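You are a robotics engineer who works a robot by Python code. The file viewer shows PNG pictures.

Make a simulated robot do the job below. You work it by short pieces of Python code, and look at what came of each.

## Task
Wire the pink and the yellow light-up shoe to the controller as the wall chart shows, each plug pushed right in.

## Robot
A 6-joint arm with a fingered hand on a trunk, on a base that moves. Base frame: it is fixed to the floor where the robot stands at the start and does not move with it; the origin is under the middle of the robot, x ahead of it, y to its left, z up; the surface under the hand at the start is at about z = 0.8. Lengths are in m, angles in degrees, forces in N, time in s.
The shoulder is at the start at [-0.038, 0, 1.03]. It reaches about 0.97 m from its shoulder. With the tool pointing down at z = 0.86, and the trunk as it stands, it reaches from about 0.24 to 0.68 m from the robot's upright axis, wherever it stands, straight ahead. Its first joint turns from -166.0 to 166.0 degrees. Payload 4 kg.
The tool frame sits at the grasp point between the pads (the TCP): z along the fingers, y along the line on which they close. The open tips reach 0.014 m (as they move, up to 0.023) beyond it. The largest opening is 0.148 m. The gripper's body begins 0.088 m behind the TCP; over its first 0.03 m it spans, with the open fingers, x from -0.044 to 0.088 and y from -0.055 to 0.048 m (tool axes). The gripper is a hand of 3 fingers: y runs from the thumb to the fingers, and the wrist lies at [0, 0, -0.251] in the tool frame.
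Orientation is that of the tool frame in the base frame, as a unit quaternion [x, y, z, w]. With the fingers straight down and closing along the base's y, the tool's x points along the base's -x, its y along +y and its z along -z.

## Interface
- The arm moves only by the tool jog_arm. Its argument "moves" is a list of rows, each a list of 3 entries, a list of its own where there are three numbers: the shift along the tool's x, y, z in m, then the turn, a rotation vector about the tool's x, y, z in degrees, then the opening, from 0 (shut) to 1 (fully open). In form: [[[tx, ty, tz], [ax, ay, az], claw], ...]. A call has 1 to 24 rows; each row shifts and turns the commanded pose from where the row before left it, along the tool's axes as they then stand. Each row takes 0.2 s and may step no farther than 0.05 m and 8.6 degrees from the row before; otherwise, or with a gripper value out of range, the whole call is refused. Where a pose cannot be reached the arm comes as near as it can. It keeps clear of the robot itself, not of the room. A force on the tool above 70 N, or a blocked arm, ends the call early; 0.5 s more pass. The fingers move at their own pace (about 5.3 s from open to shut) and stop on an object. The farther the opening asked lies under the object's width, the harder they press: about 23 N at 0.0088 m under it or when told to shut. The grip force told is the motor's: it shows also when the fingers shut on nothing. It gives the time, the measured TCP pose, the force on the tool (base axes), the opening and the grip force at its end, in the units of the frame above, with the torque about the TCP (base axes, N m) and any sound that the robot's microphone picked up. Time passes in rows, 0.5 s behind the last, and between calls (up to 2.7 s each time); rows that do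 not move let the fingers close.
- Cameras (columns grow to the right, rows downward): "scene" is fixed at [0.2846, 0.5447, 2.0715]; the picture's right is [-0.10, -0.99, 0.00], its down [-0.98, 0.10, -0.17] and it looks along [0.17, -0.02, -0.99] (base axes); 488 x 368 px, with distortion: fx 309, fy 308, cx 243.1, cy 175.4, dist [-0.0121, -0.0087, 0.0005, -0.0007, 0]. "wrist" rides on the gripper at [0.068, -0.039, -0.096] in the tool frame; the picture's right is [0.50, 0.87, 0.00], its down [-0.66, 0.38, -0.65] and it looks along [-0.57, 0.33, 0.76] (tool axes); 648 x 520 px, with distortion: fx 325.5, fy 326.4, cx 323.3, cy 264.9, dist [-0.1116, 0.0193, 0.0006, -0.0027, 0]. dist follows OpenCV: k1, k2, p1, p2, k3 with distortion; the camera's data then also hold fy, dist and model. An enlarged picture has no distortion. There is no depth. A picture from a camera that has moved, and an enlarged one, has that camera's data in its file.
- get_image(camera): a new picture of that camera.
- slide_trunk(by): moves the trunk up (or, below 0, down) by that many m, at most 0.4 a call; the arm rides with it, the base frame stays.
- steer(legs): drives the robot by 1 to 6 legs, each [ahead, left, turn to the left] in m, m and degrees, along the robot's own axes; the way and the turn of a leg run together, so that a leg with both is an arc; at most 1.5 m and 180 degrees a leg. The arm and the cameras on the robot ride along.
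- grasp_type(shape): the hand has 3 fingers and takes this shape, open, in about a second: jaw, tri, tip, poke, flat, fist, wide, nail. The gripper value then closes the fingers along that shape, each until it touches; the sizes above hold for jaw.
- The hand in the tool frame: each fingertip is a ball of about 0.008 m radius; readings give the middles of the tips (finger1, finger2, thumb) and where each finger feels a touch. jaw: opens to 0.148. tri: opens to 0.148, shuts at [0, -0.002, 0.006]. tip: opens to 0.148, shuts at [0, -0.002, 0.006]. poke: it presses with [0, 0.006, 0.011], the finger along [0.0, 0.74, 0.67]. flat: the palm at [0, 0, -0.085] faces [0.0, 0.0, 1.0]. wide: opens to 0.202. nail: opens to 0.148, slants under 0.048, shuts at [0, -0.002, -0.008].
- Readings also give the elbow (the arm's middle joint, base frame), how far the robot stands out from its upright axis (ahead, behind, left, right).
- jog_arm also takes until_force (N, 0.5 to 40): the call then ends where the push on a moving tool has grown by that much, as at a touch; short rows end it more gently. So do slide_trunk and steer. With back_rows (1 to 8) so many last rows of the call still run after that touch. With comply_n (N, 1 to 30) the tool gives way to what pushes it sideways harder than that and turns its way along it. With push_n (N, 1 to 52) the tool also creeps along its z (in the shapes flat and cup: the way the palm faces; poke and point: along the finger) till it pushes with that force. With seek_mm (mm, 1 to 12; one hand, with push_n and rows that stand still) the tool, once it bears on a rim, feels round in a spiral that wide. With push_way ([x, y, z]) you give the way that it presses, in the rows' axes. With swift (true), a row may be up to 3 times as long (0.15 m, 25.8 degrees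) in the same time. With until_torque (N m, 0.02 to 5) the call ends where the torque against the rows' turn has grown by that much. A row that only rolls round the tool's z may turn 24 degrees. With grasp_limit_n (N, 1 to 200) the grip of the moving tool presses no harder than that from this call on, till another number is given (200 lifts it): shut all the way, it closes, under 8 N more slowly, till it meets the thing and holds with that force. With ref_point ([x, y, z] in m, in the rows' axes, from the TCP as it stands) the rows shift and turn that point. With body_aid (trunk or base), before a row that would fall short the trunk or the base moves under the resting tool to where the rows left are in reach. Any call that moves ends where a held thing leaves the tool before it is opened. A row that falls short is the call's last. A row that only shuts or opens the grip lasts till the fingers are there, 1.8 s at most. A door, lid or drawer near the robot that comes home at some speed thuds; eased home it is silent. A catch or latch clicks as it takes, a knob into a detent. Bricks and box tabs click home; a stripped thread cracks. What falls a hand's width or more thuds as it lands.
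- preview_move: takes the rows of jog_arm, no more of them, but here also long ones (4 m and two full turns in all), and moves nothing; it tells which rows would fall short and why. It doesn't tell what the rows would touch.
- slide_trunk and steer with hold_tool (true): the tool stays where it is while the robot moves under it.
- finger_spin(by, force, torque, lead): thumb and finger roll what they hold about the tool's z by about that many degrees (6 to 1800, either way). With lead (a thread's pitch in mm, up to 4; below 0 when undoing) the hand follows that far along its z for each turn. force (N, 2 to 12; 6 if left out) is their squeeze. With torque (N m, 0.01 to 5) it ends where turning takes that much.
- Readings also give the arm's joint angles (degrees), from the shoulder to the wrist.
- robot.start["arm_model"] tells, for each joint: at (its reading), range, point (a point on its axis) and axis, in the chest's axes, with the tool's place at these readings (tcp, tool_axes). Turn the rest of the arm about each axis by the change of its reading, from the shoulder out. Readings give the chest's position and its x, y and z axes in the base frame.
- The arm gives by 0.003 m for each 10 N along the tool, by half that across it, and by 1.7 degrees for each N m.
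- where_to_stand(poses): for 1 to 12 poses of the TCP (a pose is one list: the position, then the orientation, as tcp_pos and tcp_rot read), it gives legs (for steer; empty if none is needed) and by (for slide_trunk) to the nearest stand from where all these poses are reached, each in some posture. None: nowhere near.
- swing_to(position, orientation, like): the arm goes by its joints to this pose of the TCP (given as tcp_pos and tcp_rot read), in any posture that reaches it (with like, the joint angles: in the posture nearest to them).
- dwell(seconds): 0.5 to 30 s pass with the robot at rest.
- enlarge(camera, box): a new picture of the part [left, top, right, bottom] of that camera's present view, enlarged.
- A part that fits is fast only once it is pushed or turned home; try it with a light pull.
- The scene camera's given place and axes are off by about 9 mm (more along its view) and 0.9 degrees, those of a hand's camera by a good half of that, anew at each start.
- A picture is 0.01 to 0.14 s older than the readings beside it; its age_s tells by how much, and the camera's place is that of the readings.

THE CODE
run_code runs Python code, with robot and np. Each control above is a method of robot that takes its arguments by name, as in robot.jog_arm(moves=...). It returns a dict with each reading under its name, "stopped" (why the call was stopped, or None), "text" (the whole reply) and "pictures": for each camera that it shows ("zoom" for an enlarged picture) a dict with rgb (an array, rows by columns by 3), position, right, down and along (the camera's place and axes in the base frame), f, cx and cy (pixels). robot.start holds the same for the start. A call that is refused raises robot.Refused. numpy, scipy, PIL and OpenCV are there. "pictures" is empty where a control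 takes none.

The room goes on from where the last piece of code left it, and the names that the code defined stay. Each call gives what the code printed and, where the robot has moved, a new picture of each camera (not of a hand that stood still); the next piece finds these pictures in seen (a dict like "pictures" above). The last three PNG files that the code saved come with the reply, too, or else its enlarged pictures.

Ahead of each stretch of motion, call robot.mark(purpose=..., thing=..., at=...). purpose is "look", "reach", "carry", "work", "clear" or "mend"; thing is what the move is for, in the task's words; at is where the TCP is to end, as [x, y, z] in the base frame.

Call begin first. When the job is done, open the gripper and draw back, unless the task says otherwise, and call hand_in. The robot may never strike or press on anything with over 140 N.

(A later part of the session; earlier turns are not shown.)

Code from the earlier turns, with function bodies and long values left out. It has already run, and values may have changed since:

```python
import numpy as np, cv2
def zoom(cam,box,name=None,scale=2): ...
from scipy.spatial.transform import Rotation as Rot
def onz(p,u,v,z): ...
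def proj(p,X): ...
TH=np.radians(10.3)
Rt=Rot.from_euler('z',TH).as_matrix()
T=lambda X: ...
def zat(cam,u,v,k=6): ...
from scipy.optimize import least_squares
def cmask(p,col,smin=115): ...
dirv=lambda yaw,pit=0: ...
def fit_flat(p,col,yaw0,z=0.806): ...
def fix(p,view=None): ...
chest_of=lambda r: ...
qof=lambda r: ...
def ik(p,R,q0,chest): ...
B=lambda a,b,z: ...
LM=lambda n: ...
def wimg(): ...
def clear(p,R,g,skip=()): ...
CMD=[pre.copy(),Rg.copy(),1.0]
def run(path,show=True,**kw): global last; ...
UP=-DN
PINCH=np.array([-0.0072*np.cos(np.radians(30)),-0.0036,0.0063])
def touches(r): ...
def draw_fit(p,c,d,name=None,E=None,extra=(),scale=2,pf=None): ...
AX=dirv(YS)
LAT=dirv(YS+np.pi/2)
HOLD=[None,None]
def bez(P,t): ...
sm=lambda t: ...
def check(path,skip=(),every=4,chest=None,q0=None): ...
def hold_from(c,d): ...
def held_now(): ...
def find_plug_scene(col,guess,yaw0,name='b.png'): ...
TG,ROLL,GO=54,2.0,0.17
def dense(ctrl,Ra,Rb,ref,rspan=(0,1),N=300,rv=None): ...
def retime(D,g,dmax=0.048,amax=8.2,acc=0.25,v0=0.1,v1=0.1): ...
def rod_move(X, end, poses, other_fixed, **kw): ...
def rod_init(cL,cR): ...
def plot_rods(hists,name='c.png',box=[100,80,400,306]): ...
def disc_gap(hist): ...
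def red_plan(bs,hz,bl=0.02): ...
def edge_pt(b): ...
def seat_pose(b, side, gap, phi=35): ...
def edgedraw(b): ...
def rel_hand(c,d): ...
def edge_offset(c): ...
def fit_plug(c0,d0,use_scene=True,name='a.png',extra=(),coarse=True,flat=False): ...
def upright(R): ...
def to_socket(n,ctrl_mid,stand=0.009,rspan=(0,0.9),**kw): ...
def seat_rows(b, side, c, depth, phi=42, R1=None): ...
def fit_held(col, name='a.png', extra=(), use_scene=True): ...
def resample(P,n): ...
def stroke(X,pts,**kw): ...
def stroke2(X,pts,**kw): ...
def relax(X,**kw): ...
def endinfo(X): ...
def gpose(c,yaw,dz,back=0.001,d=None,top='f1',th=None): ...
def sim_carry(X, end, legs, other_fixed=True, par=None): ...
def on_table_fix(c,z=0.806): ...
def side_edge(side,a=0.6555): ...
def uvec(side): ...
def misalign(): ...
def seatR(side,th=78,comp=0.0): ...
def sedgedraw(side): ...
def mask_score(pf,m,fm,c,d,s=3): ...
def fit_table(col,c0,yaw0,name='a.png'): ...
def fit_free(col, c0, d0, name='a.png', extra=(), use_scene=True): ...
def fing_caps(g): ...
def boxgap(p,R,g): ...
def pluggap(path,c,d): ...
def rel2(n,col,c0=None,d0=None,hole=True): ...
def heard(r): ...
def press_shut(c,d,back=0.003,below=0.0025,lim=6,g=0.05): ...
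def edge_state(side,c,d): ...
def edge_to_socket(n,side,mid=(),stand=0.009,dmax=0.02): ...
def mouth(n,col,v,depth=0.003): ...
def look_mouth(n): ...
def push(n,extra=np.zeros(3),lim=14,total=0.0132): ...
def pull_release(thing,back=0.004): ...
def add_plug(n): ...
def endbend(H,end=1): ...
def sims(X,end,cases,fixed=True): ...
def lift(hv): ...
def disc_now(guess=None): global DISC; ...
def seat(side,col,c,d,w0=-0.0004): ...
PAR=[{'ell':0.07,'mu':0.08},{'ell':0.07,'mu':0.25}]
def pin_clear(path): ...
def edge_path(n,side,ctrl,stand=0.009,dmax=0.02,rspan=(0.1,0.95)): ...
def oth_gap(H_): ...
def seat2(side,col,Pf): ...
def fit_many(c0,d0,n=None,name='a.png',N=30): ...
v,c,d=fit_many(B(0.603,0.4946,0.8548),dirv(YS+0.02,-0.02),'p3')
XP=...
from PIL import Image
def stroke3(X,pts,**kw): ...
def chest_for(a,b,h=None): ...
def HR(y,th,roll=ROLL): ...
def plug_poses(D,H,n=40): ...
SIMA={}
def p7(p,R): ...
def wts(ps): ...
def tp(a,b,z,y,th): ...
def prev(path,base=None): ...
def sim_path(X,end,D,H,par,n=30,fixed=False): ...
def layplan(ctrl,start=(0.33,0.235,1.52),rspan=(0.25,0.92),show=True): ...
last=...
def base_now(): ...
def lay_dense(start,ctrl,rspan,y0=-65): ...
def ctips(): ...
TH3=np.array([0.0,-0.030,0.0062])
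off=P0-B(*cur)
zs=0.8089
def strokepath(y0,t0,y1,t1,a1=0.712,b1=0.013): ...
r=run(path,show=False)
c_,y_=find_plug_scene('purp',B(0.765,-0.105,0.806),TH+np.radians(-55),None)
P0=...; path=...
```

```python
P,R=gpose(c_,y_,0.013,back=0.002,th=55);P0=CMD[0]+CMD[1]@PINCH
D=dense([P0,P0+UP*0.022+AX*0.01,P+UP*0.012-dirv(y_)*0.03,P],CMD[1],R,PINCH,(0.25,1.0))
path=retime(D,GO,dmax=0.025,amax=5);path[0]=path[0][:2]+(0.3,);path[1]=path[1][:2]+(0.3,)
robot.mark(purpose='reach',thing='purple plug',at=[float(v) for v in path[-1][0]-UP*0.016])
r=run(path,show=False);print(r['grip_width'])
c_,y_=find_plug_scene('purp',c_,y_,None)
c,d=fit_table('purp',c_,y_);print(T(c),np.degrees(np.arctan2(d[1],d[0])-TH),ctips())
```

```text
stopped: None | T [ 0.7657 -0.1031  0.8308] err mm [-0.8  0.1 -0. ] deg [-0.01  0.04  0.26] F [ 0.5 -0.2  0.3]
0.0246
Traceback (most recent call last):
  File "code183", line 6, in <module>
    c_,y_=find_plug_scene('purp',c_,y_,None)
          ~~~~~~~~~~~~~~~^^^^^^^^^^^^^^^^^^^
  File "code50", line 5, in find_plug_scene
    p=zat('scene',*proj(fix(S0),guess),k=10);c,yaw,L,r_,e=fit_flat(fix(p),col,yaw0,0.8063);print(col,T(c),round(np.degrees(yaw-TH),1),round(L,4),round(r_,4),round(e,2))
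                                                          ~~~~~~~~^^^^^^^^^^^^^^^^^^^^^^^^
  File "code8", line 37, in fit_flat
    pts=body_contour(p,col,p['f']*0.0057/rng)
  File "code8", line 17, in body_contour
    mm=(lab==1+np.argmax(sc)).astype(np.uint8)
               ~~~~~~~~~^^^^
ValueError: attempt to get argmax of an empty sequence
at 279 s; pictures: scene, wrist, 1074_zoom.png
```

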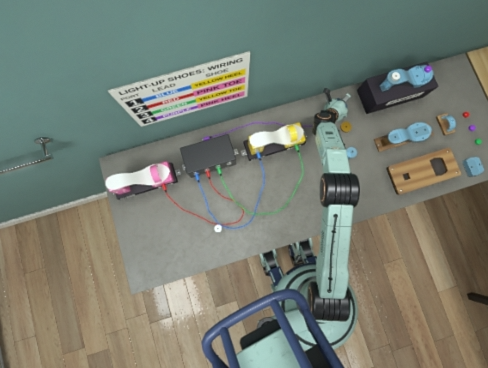

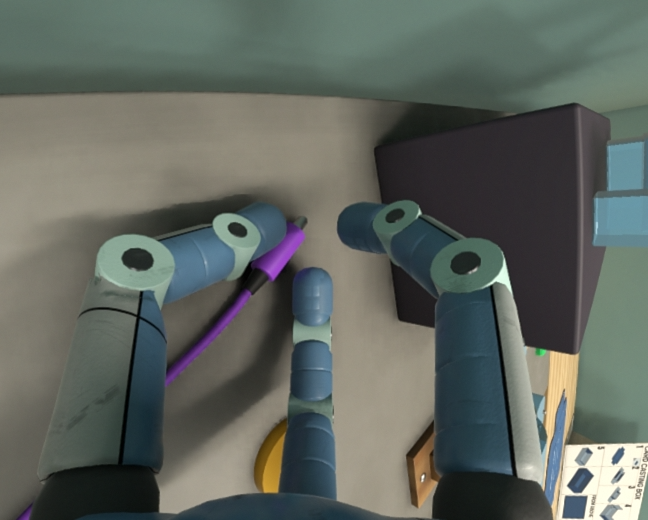

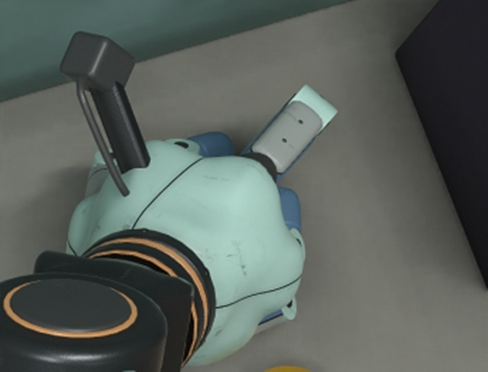

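```python
c,d=fit_table('purp',c_,y_);print(T(c),np.degrees(np.arctan2(d[1],d[0])-TH),ctips())
```

```text
wrist: c [ 0.7674 -0.1052  0.807 ] yaw -59.1 pitch -0.1 tip [ 0.7792 -0.1249  0.807 ] inl 234
both : c [ 0.7674 -0.1053  0.8069] yaw -59.1 pitch -0.1 tip [ 0.7792 -0.125   0.8069] inl 226 scene shift [-0.0002 -0.    ]
tips rel plug mm (fwd,left,up) [array([14.5, -0.1, 38.4]), array([ -3. , -17.5,  11.5]), array([-3.6, 17.9, 12.8])]
touch rel plug []
[ 0.7674 -0.1053  0.8069] -59.1434893540545 [[ 0.7748 -0.1179  0.8452]
 [ 0.7509 -0.1117  0.8184]
 [ 0.7809 -0.093   0.8197]]
at 279 s; pictures: a.png
```

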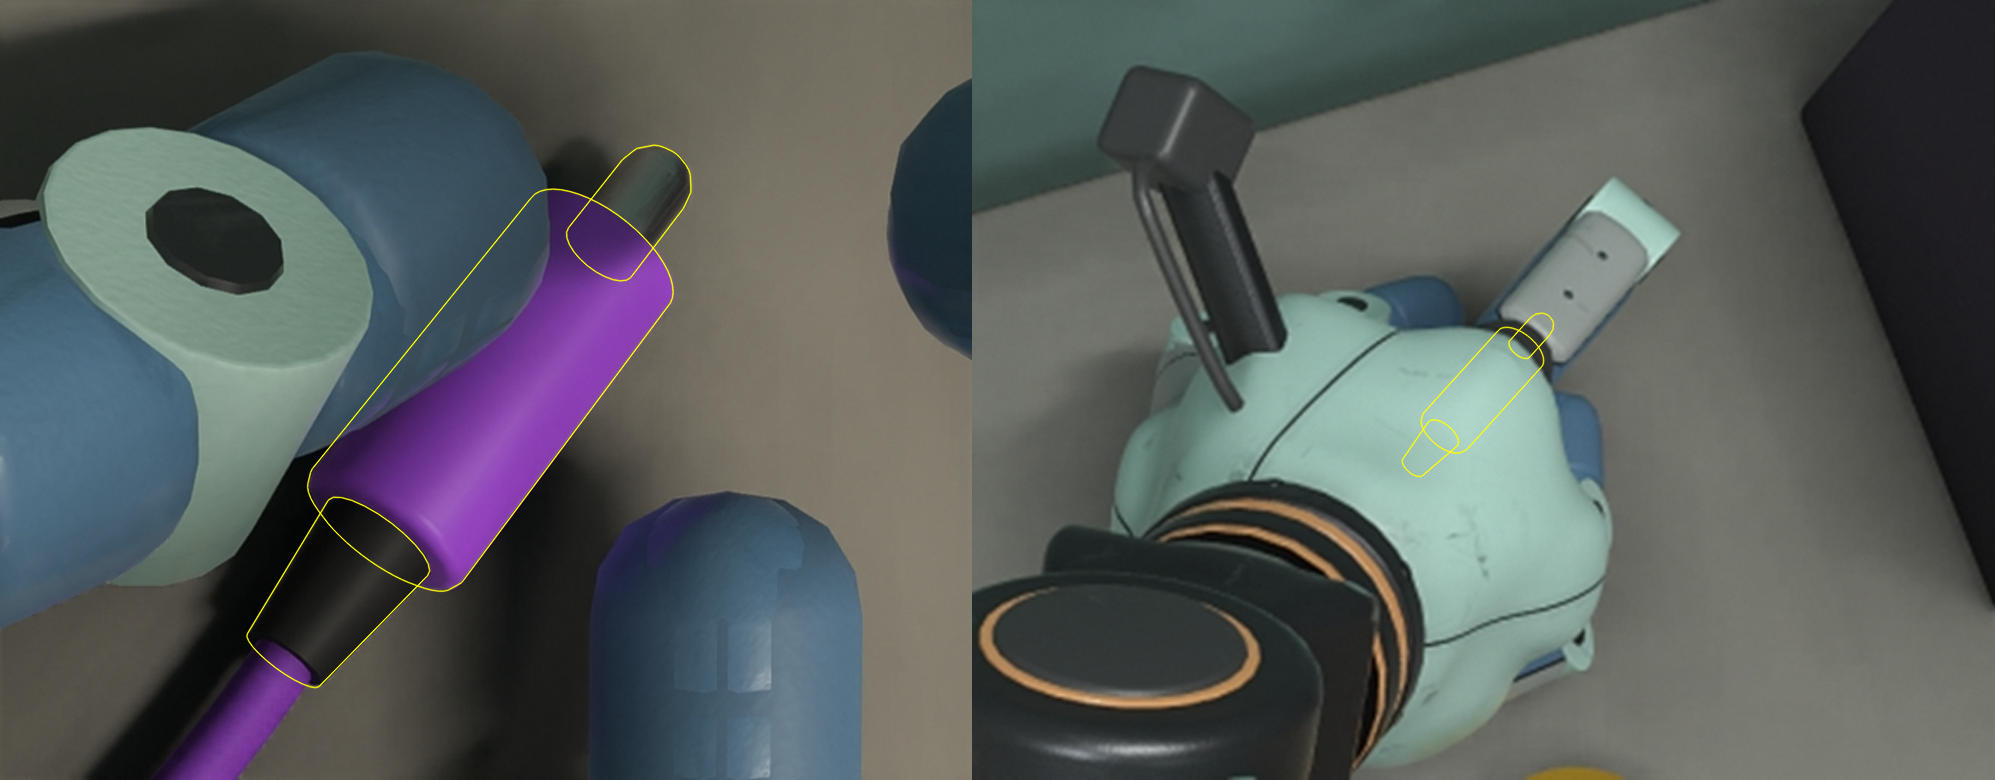

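```python
press_shut(c,d,back=0.001,below=0.0022)
c,d=fit_table('purp',c,np.arctan2(d[1],d[0]));hold_from(c,d);print(HOLD)
```

```text
move [ 0.0002 -0.0002 -0.0172] turn -0.6
stopped: None | T [ 0.7667 -0.1032  0.8168] err mm [0.  0.3 3.2] deg [-0.06 -0.06 -0.29] F [0.5 0.1 2.9]
0.0127 6.1 [0.8192 0.5931 4.42  ] [[0.0068, 0.0021, 0.002], [-0.01, 0.0086, 0.0047], [-0.0003, -0.0109, 0.0052]] [[ 0.7708 -0.1073  0.8214]
 [ 0.7568 -0.1105  0.8101]
 [ 0.7755 -0.0992  0.8095]]
wrist: c [ 0.7688 -0.1047  0.8068] yaw -57.4 pitch 0.0 tip [ 0.7812 -0.1241  0.8068] inl 137
both : c [ 0.7687 -0.105   0.8065] yaw -57.5 pitch -0.0 tip [ 0.7811 -0.1244  0.8065] inl 115 scene shift [0.0002 0.0001]
tips rel plug mm (fwd,left,up) [array([ 3.7,  2. , 13.7]), array([ -1.1, -11.5,   2.4]), array([-0.6, 10.3,  1.8])]
touch rel plug [None, array([-1. , -5.4, -0. ]), array([ 0.1,  6.4, -1.9])]
[array([-0.006 , -0.0023,  0.0069]), array([0.5122, 0.2504, 0.8215])]
at 282 s; pictures: scene, wrist, a.png
```

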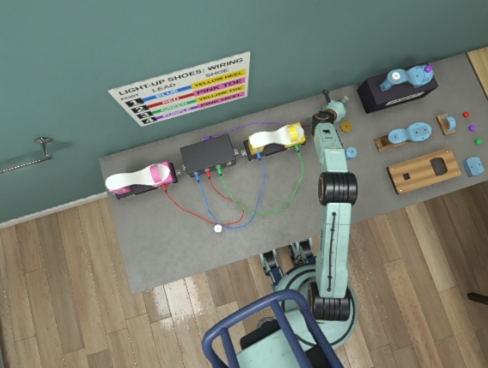

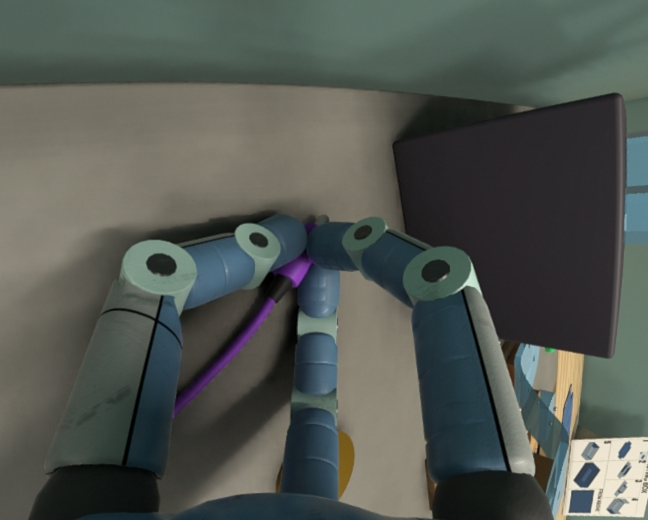

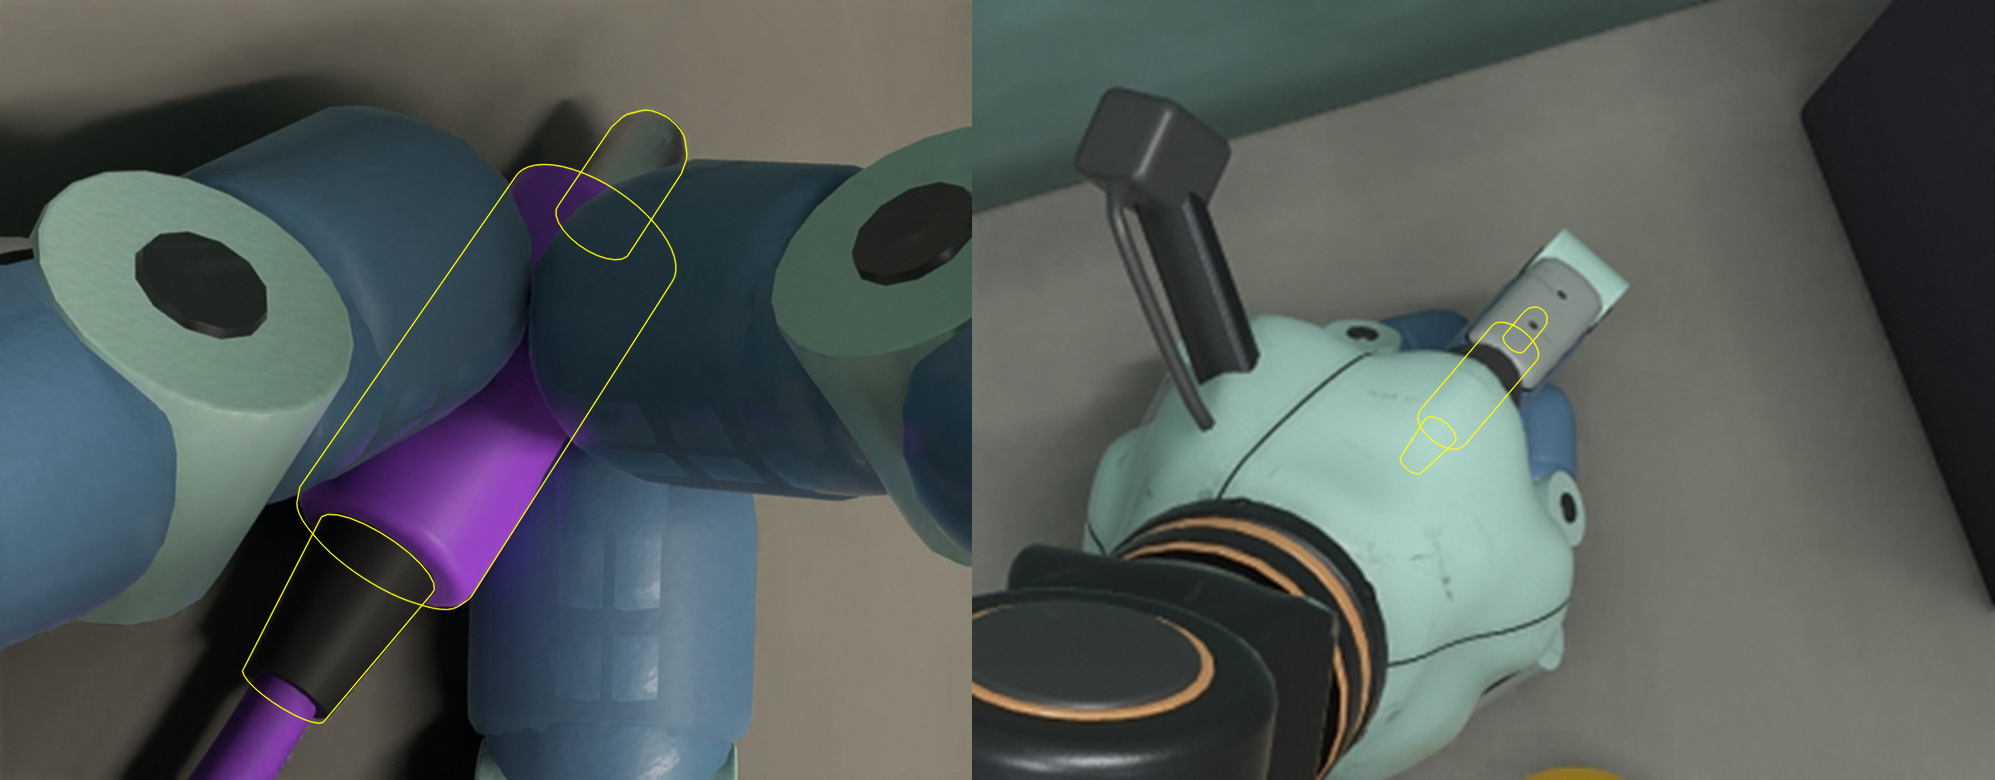

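```python
robot.mark(purpose='carry',thing='purple plug to the pink heel',at=[float(v) for v in LM('Pheel')-AX*0.04])
lift(LAT*0.002-AX*0.001)
c,d=fit_free('purp',*held_now(),use_scene=False);print(HOLD)
```

```text
stopped: None | T [ 0.7655 -0.1031  0.8444] err mm [-0.2 -1.7 -0.2] deg [-0.09  0.15 -0.1 ] F [ 0.7  0.1 -0.3]
0.0119 2.9 [[0.0096, 0.0052, 0.004], [-0.0124, 0.0083, 0.0046], [-0.0006, -0.0134, 0.0062]]
wrist: c [ 0.7671 -0.1046  0.8339] yaw -63.9 pitch 1.4 tip [ 0.7772 -0.1253  0.8345] inl 159
tips [array([ 7.9,  0.5, 17.9]), array([ -1.1, -13.1,   2.8]), array([-1.9, 11.6,  2.6])] touch [None, array([-0.7, -6.6,  1.3]), array([-1.6,  4.9,  1.8])] tcp [-1.8 -0.2 11.5] lean 53.3
[array([-0.0074, -0.0036,  0.0082]), array([0.4789, 0.3584, 0.8014])]
at 283 s; pictures: scene, wrist, a.png
```

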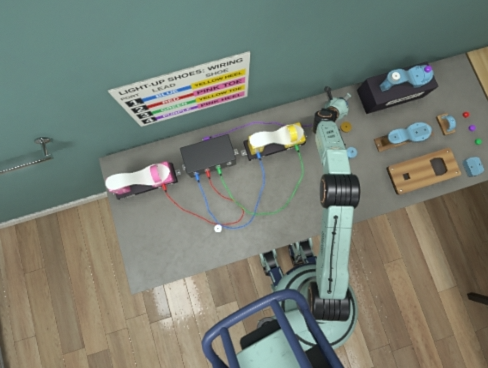

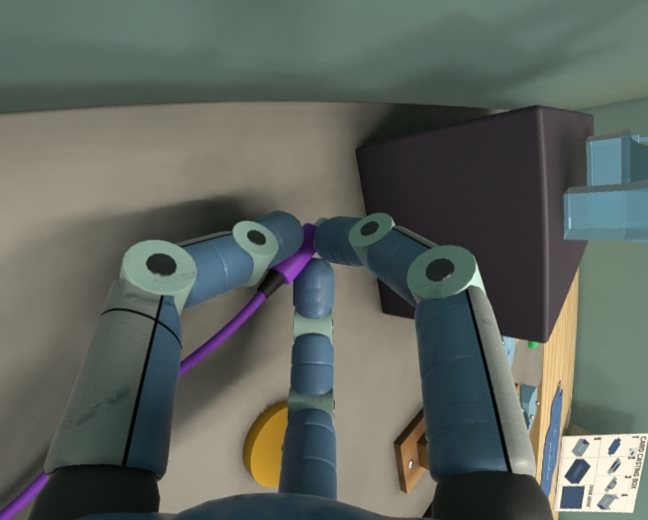

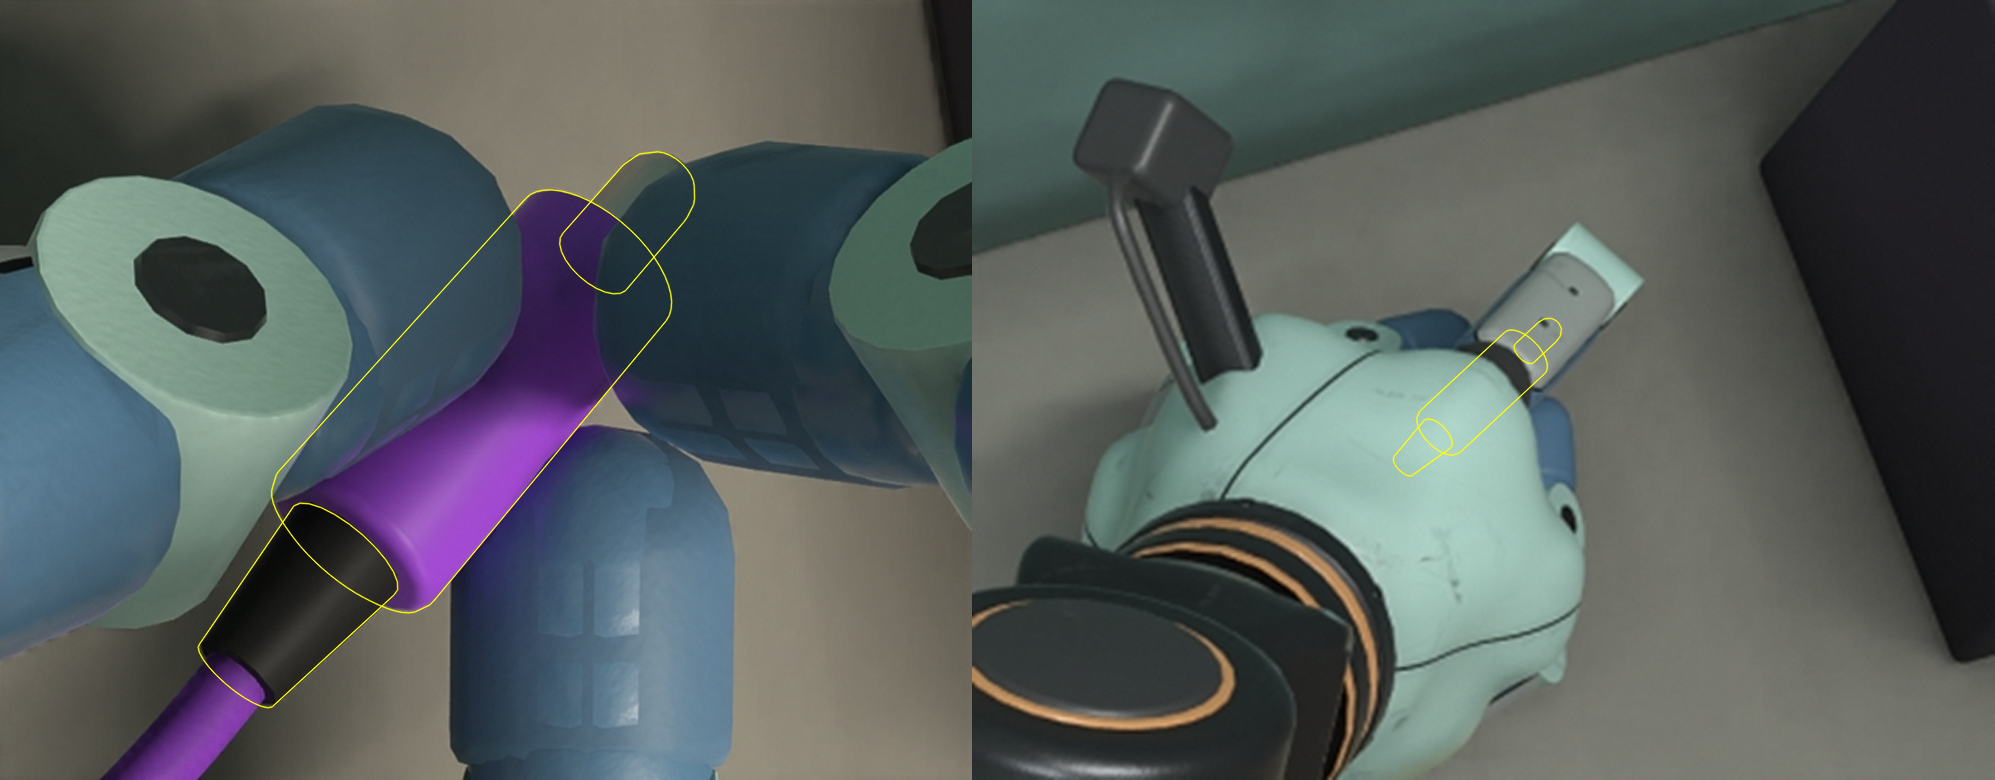

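```python
def ylr(R):
    f=lambda x:Rot.from_matrix(HR(*x).T@R).as_rotvec()
    z=T(R[:,2]);return least_squares(f,[np.degrees(np.arctan2(z[1],z[0])),np.degrees(np.arccos(-z[2])),0]).x
def dense_f(ctrl,Rf,ref,N=300):
    Ps=np.array([bez(ctrl,t) for t in np.linspace(0,1,N)]);s=np.r_[0,np.cumsum(np.linalg.norm(np.diff(Ps,axis=0),axis=1))];s/=s[-1]
    return [(P-Rf(t,P)@ref,Rf(t,P)) for P,t in zip(Ps,s)]
ease=lambda t,a,b:(lambda u:0.5*u+0.5*sm(u))(np.clip((t-a)/(b-a),0,1))
y0,l0,r0=ylr(CMD[1]);print(y0,l0,r0)
c0=CMD[0]+CMD[1]@HOLD[0]
Rf=lambda t,P:HR(y0+(-62-y0)*ease(t,0,0.5),l0+(116-l0)*ease(P[2],c0[2],1.19),r0*(1-ease(t,0,0.3)))
DH=dense_f([c0,c0+UP*0.2,B(0.80,-0.05,1.3),B(0.80,0.035,1.575),B(0.53,0.04,1.575)],Rf,HOLD[0])
par=PAR[1];X=XP.copy()
for _ in range(5): X=rod_step2(X,{},**par)
X=stroke3(X,[(0.80,0.0),(0.717,0.013)],**par)[0][-1]
XH=rod_move(X,1,[(c0@Rt,(CMD[1]@HOLD[1])@Rt)],False,**par)[-1]
for k,par in enumerate(PAR+[dict(ell=0.07,mu=0.5)]):
    H_=rod_move(XH,1,plug_poses(DH,HOLD,30),False,**par);SIMA[k]=H_
    for i,X in list(enumerate(H_))[14::2]: print(k,i,'  held',X[-2].round(3),'free',X[1].round(3),'tip z %.3f'%X[0,2])
path=retime(DH,0.05,dmax=0.032,amax=6);Q=check(path,skip=('table',));print(Q[::4].round(0));print([clear(*x,skip=('table',))[0] for x in path]);print(prev(path[::2]))
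```

```text
-59.63750414535392 54.999999997476955 2.00000012112869
0 14   held [ 0.775 -0.046  1.261] free [0.772 0.247 0.806] tip z 0.806
0 16   held [ 0.77  -0.033  1.319] free [0.771 0.206 0.806] tip z 0.806
0 18   held [ 0.759 -0.019  1.377] free [0.766 0.143 0.807] tip z 0.806
0 20   held [ 0.743 -0.005  1.43 ] free [0.758 0.109 0.82 ] tip z 0.806
0 22   held [0.72  0.008 1.477] free [0.714 0.026 0.845] tip z 0.822
0 24   held [0.689 0.02  1.517] free [0.683 0.038 0.885] tip z 0.862
0 26   held [0.648 0.03  1.548] free [0.642 0.048 0.915] tip z 0.893
0 28   held [0.595 0.037 1.568] free [0.589 0.054 0.935] tip z 0.912
0 30   held [0.53  0.04  1.575] free [0.524 0.058 0.942] tip z 0.920
1 14   held [ 0.775 -0.046  1.261] free [0.776 0.298 0.806] tip z 0.806
1 16   held [ 0.77  -0.033  1.319] free [0.774 0.248 0.806] tip z 0.806
1 18   held [ 0.759 -0.019  1.377] free [0.77  0.192 0.811] tip z 0.806
1 20   held [ 0.743 -0.005  1.43 ] free [0.76  0.138 0.822] tip z 0.806
1 22   held [0.72  0.008 1.477] free [0.714 0.026 0.845] tip z 0.822
1 24   held [0.689 0.02  1.517] free [0.683 0.038 0.885] tip z 0.862
1 26   held [0.648 0.03  1.548] free [0.642 0.048 0.915] tip z 0.893
1 28   held [0.595 0.037 1.568] free [0.589 0.054 0.935] tip z 0.912
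1 30   held [0.53  0.04  1.575] free [0.524 0.058 0.942] tip z 0.920
2 14   held [ 0.775 -0.046  1.261] free [0.779 0.329 0.806] tip z 0.806
2 16   held [ 0.77  -0.033  1.319] free [0.776 0.275 0.806] tip z 0.806
2 18   held [ 0.759 -0.019  1.377] free [0.772 0.225 0.814] tip z 0.806
2 20   held [ 0.743 -0.005  1.43 ] free [0.761 0.154 0.823] tip z 0.806
2 22   held [0.72  0.008 1.477] free [0.714 0.026 0.845] tip z 0.822
2 24   held [0.689 0.02  1.517] free [0.683 0.038 0.885] tip z 0.862
2 26   held [0.648 0.03  1.548] free [0.642 0.048 0.915] tip z 0.893
2 28   held [0.595 0.037 1.568] free [0.589 0.054 0.935] tip z 0.912
2 30   held [0.53  0.04  1.575] free [0.524 0.058 0.942] tip z 0.920
rows 33 step 0.031 5.9 ikerr 0.0 margin [146.  69.  56.  72.  39. 148.] min|J5| 29 max dq 6 end [  5. -15.  91.  63. -58. -18.] clear (0.0209, 'cam', 'wall') at row 0
[[ 18.  48.  74.  92. -29.  -2.]
 [ 17.  43.  78.  83. -34.   6.]
 [ 13.  39.  83.  62. -54.  21.]
 [ 12.  39.  80.  49. -73.  24.]
 [ 11.  32.  76.  48. -72.  15.]
 [  9.  23.  71.  53. -65.   2.]
 [  6.  14.  68.  59. -60. -11.]
 [  4.  -2.  77.  63. -59. -18.]
 [  5. -15.  90.  63. -58. -18.]]
[0.0209, 0.0217, 0.0231, 0.0252, 0.0276, 0.0298, 0.0315, 0.0328, 0.0335, 0.0338, 0.0336, 0.0319, 0.03, 0.0289, 0.0294, 0.0305, 0.0326, 0.0358, 0.0402, 0.046, 0.0537, 0.0635, 0.0759, 0.0914, 0.1103, 0.1327, 0.1584, 0.1867, 0.2168, 0.243, 0.2618, 0.2727, 0.2759]
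every row is in reach
fingertips at the last pose, as now bent (base frame): [[0.507, 0.144, 1.59], [0.502, 0.129, 1.576], [0.521, 0.144, 1.576]]
at 283 s; pictures: scene, wrist
```

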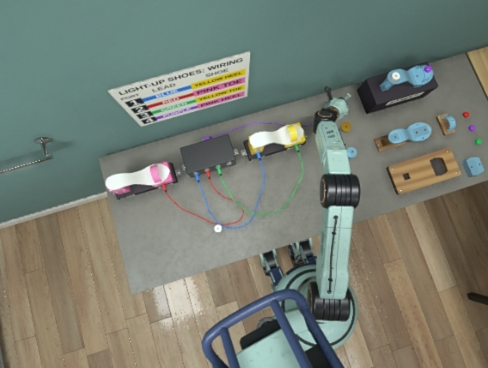

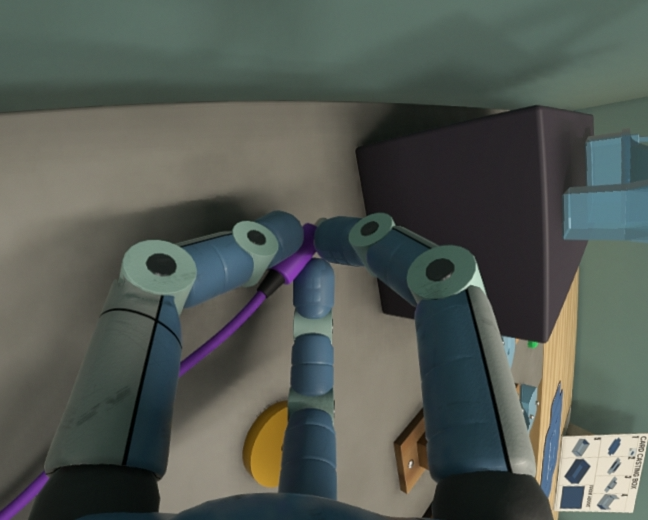

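```python
path=retime(DH[:141],CMD[2],dmax=0.032,amax=6,acc=0.2,v0=0.25,v1=0.2);print(len(path))
r=run(path,show=False);print(r['grip_width'],r['finger_force'],r['fingertips'],heard(r))
c,d=fit_free('purp',*held_now(),use_scene=False);print(HOLD)
```

```text
18
stopped: None | T [ 0.7694 -0.0374  1.2655] err mm [-0.9 -0.9  1. ] deg [-0.05 -0.22  0.08] F [ 0.6  0.6 -0.3]
0.0119 2.9 [[0.0076, 0.004, 0.0034], [-0.0111, 0.0079, 0.0056], [0.0005, -0.0119, 0.0051]] []
wrist: c [ 0.7737 -0.0481  1.2621] yaw -64.7 pitch 61.6 tip [ 0.7784 -0.058   1.2823] inl 128
tips [array([ 5.6,  1. , 15.5]), array([ -0.6, -11.6,   2.4]), array([-1.4, 11.3,  3.2])] touch [None, array([-0.8, -6.4,  0.7]), array([-1.9,  4.7,  1.7])] tcp [-2.2  0.6 10.5] lean 54.6
[array([-0.0067, -0.0029,  0.0078]), array([0.4917, 0.3075, 0.8147])]
at 287 s; pictures: scene, wrist, a.png
```

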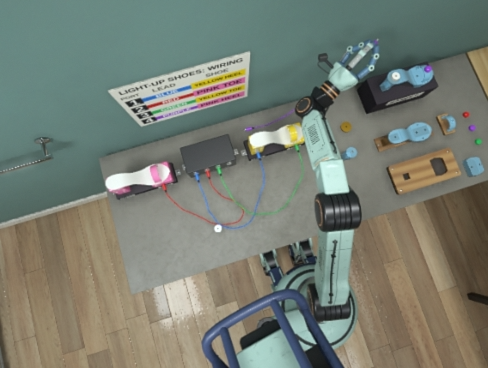

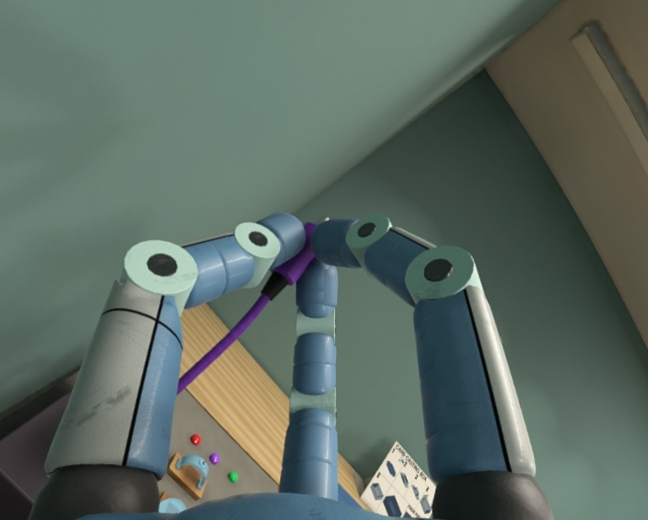

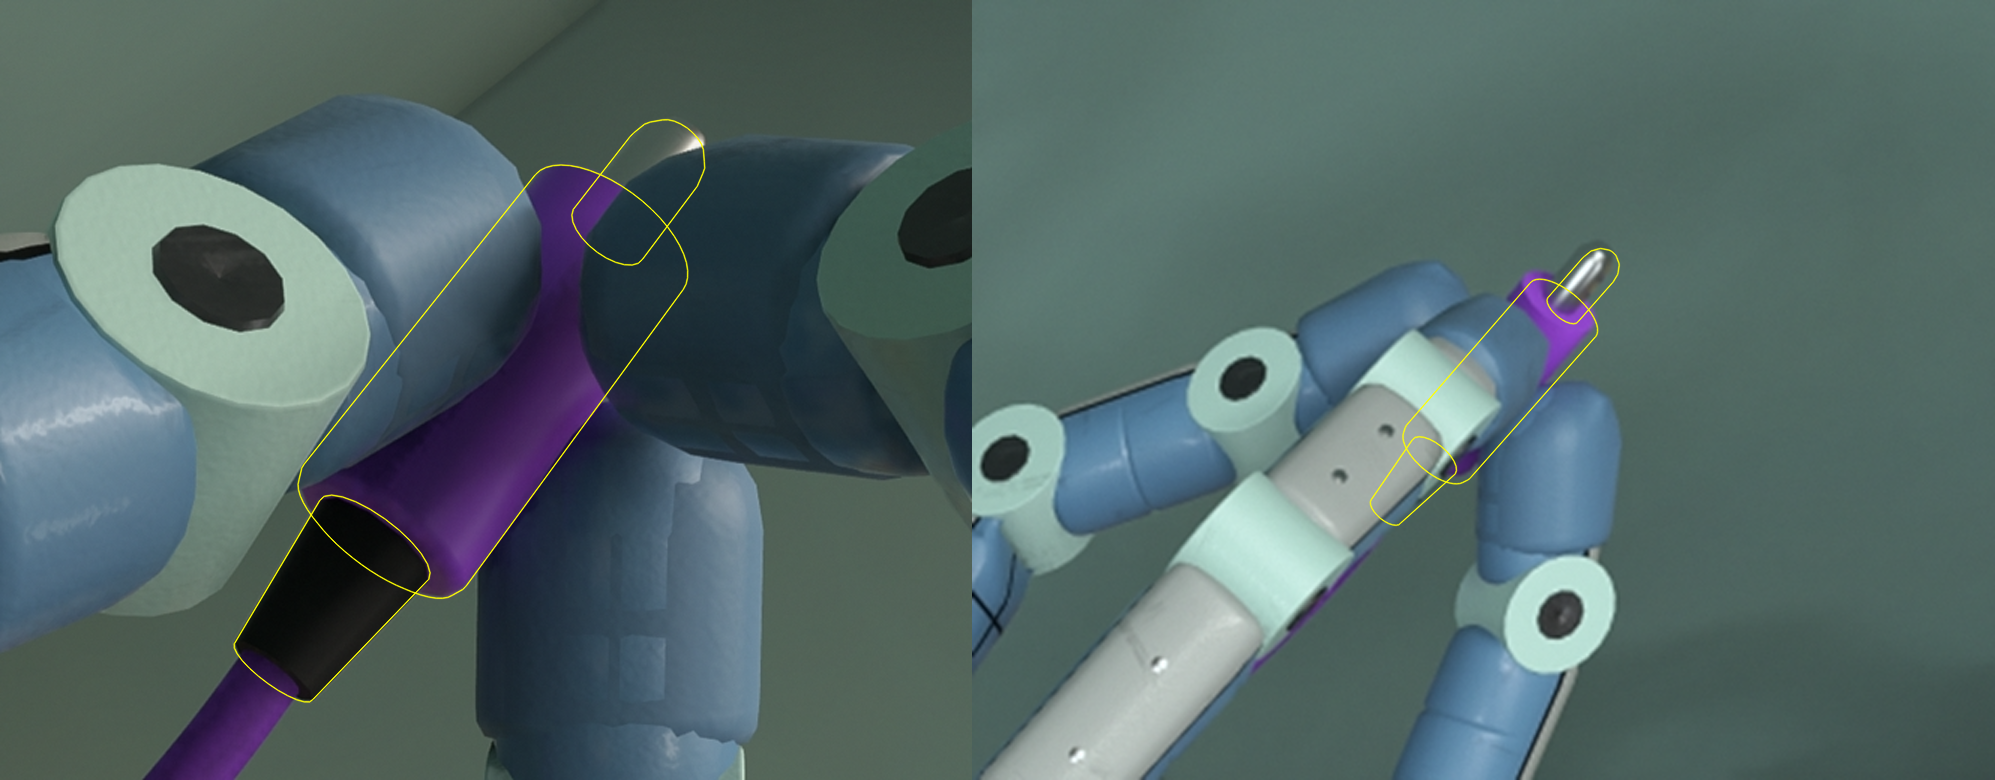

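```python
path=retime(DH[140:],CMD[2],dmax=0.024,amax=6,acc=0.25,v0=0.25,v1=0.1);print(len(path))
assert len(path)<=24
r=run(path,show=False);print(r['grip_width'],r['finger_force'],r['fingertips'],heard(r))
w=wimg();zw=zat('wrist',*proj(fix(w),held_now()[0]),k=4.6);Image.fromarray(draw_fit(zw,*held_now(),scale=1.5)).save('a.png')
zoom('scene',[260,50,440,190],'z.png')
```

```text
23
stopped: stopped in row 13: the held thing left the tool; the commanded pose is now the measured one | T [0.7056 0.0211 1.4951] err mm [180.3 -28.9 -83.6] deg [ 0.1  -0.15  0.  ] F [-0.1  0.   0. ]
0.0086 0.1 [[0.0091, 0.0052, 0.0054], [-0.0084, 0.0056, 0.0046], [0.001, -0.0106, 0.0051]] ['heard: thud']
at 291 s; pictures: scene, wrist, a.png, z.png
```

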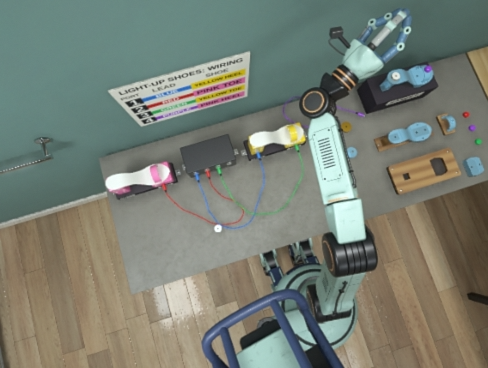

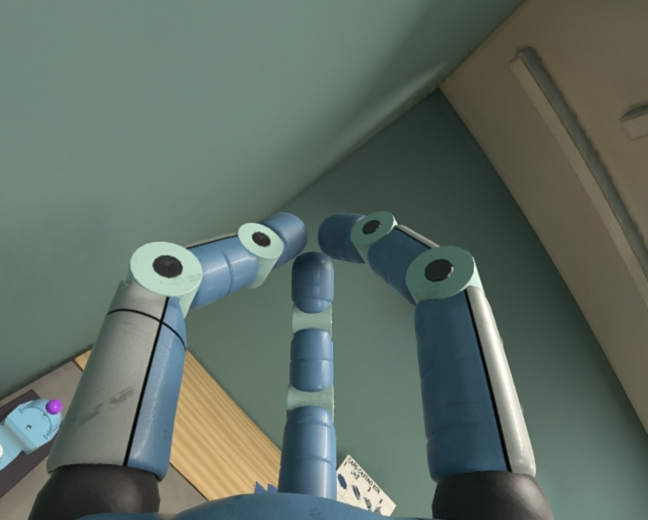

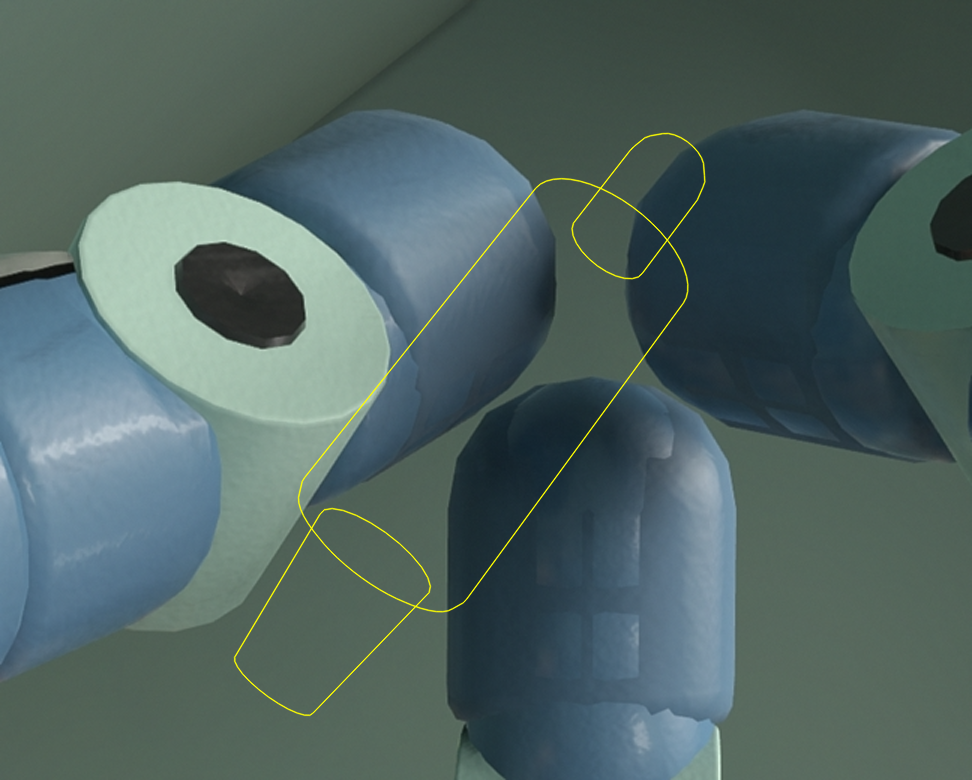

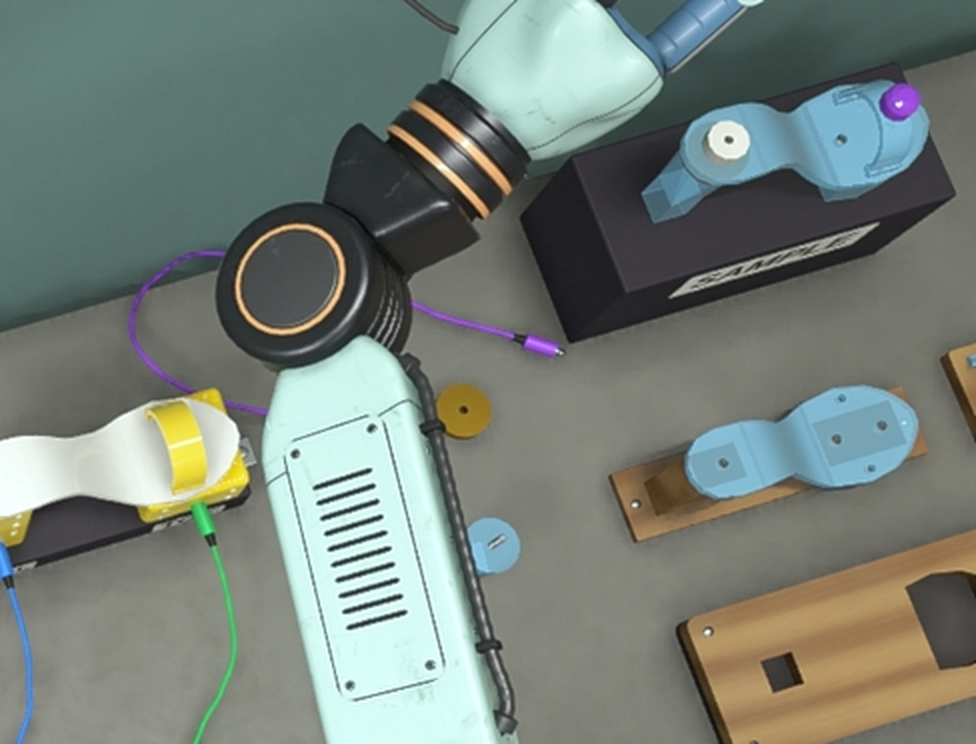

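```python
P0=CMD[0]+CMD[1]@PINCH;y0,l0,r0=ylr(CMD[1])
Rf=lambda t,P:HR(y0+(-70-y0)*ease(t,0,1),l0+(45-l0)*ease(t,0.0,0.9),r0*(1-t))
D=dense_f([P0,B(0.69,0.01,1.25),B(0.67,0.01,0.97)],Rf,PINCH)
path=retime(D,0.3,dmax=0.047,amax=8);Q=check(path);print(Q[::3].round(0))
assert min(clear(*x)[0] for x in path)>0.03
robot.mark(purpose='mend',thing='purple lead, fallen',at=[float(v) for v in B(0.68,0.02,0.82)])
r=run(path,show=False);print(heard(r))
zoom('scene',[260,70,400,175],'z.png')
```

```text
rows 16 step 0.045 7.7 ikerr 0.0 margin [153.  94.  56.  35.  52. 141.] min|J5| 45 max dq 9 end [ 10.  23.  91. 124. -45. -23.] clear (0.0891, 'cam', 'wall') at row 11
[[  6.  13.  69.  59. -60. -11.]
 [  5.  11.  75.  62. -62.  -9.]
 [  3.  10.  84.  81. -62. -13.]
 [  5.  12.  84. 106. -57. -23.]
 [ 10.  18.  85. 127. -51. -31.]
 [ 10.  23.  90. 125. -45. -24.]]
stopped: None | T [0.6686 0.0093 0.9786] err mm [-1.6 -0.1 -0.9] deg [-0.41  0.21 -0.22] F [-0.3 -0.6 -0.3]
[]
at 294 s; pictures: scene, wrist, z.png
```

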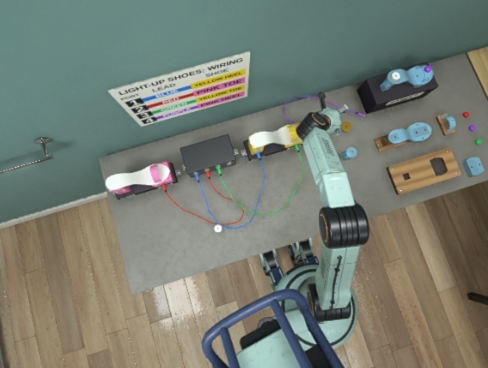

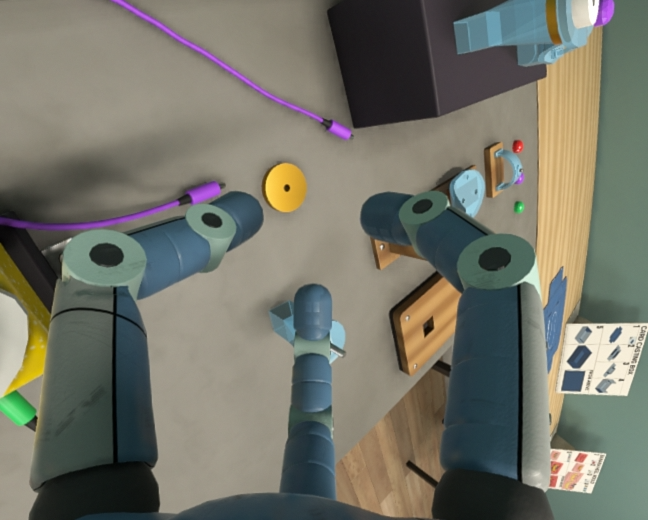

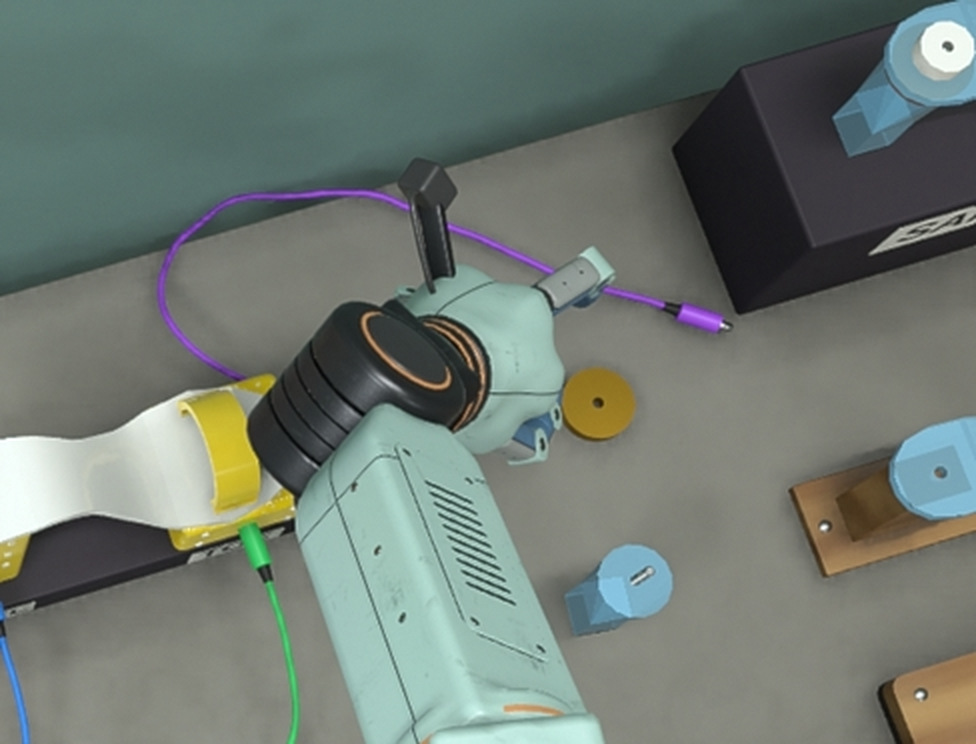

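```python
w=wimg();pf=fix(w)
gB=onz(pf,203,193,0.8063);tB=onz(pf,224,185,0.8063);rB=onz(pf,180,201,0.8063);print(T(gB),np.degrees(np.arctan2(*(tB-rB)[[1,0]])-TH))
zw=zat('wrist',203,193,k=6);cB,yB,L,r_,e=fit_flat(fix(zw),'purp',np.arctan2(*(tB-rB)[[1,0]]),0.8063);print('B',T(cB),np.degrees(yB-TH),L,r_,e)
cA,yA=find_plug_scene('purp',B(0.69,-0.165,0.806),TH+np.radians(-120),None)
print('disc',T(onz(pf,286,188,0.808)))
m=cmask(w,'purp',100);m[:150]=0
for u in (2,20,40,60,80,100,120,140,160,175):
    vv=np.nonzero(m[:,u])[0]
    if len(vv): print(u,T(onz(pf,u,vv.mean(),0.8023)))
Image.fromarray(draw_fit(zw,cB,dirv(yB),scale=1.5)).save('a.png')
for th in (58,55,50,47,45,42,40,35):
  o=[]
  for dy in (0,10,20):
    P,R=gpose(cB,yB+np.radians(dy),-0.001,back=0.002,th=th);p=P-R@PINCH;q,e=ik(p,R,qof(last),chest_of(last));o.append((clear(p,R,GO,skip=('table',)),q.round(0).tolist()))
  print(th,o)
```

```text
[ 0.6834 -0.011   0.8063] -91.79779205172116
B [ 0.6836 -0.0113  0.8063] -90.71128738891787 0.02533423408539498 0.005857740689876197 0.850710320739489
purp [ 0.6955 -0.1697  0.8063] -125.8 0.0252 0.006 0.37
disc [ 0.6599 -0.0865  0.808 ]
2 [0.7167 0.119  0.8023]
20 [0.7109 0.1112 0.8023]
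40 [0.7047 0.1018 0.8023]
60 [0.6995 0.0913 0.8023]
80 [0.6949 0.0799 0.8023]
100 [0.6909 0.0677 0.8023]
120 [0.6881 0.0543 0.8023]
140 [0.6858 0.0399 0.8023]
160 [0.6846 0.0244 0.8023]
175 [0.6842 0.012  0.8023]
58 [((-0.04, 'flange', 'Ystrap'), [6.0, 51.0, 75.0, 110.0, -62.0, 12.0]), ((-0.0383, 'wrist', 'Ystrap'), [7.0, 47.0, 85.0, 99.0, -54.0, 17.0]), ((-0.0299, 'body', 'Ytoe'), [8.0, 43.0, 94.0, 86.0, -47.0, 24.0])]
55 [((-0.0343, 'flange', 'Ystrap'), [7.0, 50.0, 75.0, 113.0, -60.0, 10.0]), ((-0.0316, 'flange', 'Ystrap'), [7.0, 46.0, 85.0, 102.0, -51.0, 14.0]), ((-0.024, 'body', 'Ytoe'), [9.0, 42.0, 93.0, 89.0, -44.0, 20.0])]
50 [((-0.0226, 'flange', 'Ystrap'), [8.0, 48.0, 75.0, 118.0, -57.0, 5.0]), ((-0.0201, 'flange', 'Ystrap'), [9.0, 44.0, 85.0, 108.0, -48.0, 8.0]), ((-0.0126, 'body', 'Ytoe'), [10.0, 41.0, 92.0, 96.0, -39.0, 12.0])]
47 [((-0.0136, 'flange', 'Ystrap'), [9.0, 47.0, 75.0, 121.0, -55.0, 2.0]), ((-0.0113, 'flange', 'Ystrap'), [10.0, 43.0, 84.0, 112.0, -46.0, 3.0]), ((-0.0056, 'body', 'Ytoe'), [11.0, 40.0, 91.0, 101.0, -37.0, 7.0])]
45 [((-0.0073, 'flange', 'Ystrap'), [9.0, 47.0, 75.0, 123.0, -54.0, -0.0]), ((-0.0051, 'flange', 'Ystrap'), [10.0, 43.0, 84.0, 115.0, -44.0, 0.0]), ((-0.0008, 'body', 'Ytoe'), [12.0, 40.0, 91.0, 105.0, -36.0, 3.0])]
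42 [((0.0015, 'body', 'Ytoe'), [10.0, 46.0, 75.0, 127.0, -52.0, -4.0]), ((0.0029, 'body', 'Ytoe'), [11.0, 43.0, 83.0, 120.0, -43.0, -5.0]), ((0.0064, 'body', 'Ytoe'), [13.0, 40.0, 90.0, 112.0, -34.0, -4.0])]
40 [((0.0064, 'body', 'Ytoe'), [11.0, 46.0, 75.0, 130.0, -51.0, -6.0]), ((0.0078, 'body', 'Ytoe'), [12.0, 42.0, 82.0, 124.0, -42.0, -8.0]), ((0.0112, 'body', 'Ytoe'), [13.0, 39.0, 89.0, 116.0, -33.0, -9.0])]
35 [((0.0187, 'body', 'Ytoe'), [13.0, 45.0, 74.0, 137.0, -50.0, -13.0]), ((0.02, 'body', 'Ytoe'), [14.0, 42.0, 81.0, 133.0, -41.0, -17.0]), ((0.0231, 'body', 'Ytoe'), [15.0, 39.0, 86.0, 129.0, -32.0, -22.0])]
at 294 s; pictures: a.png
```

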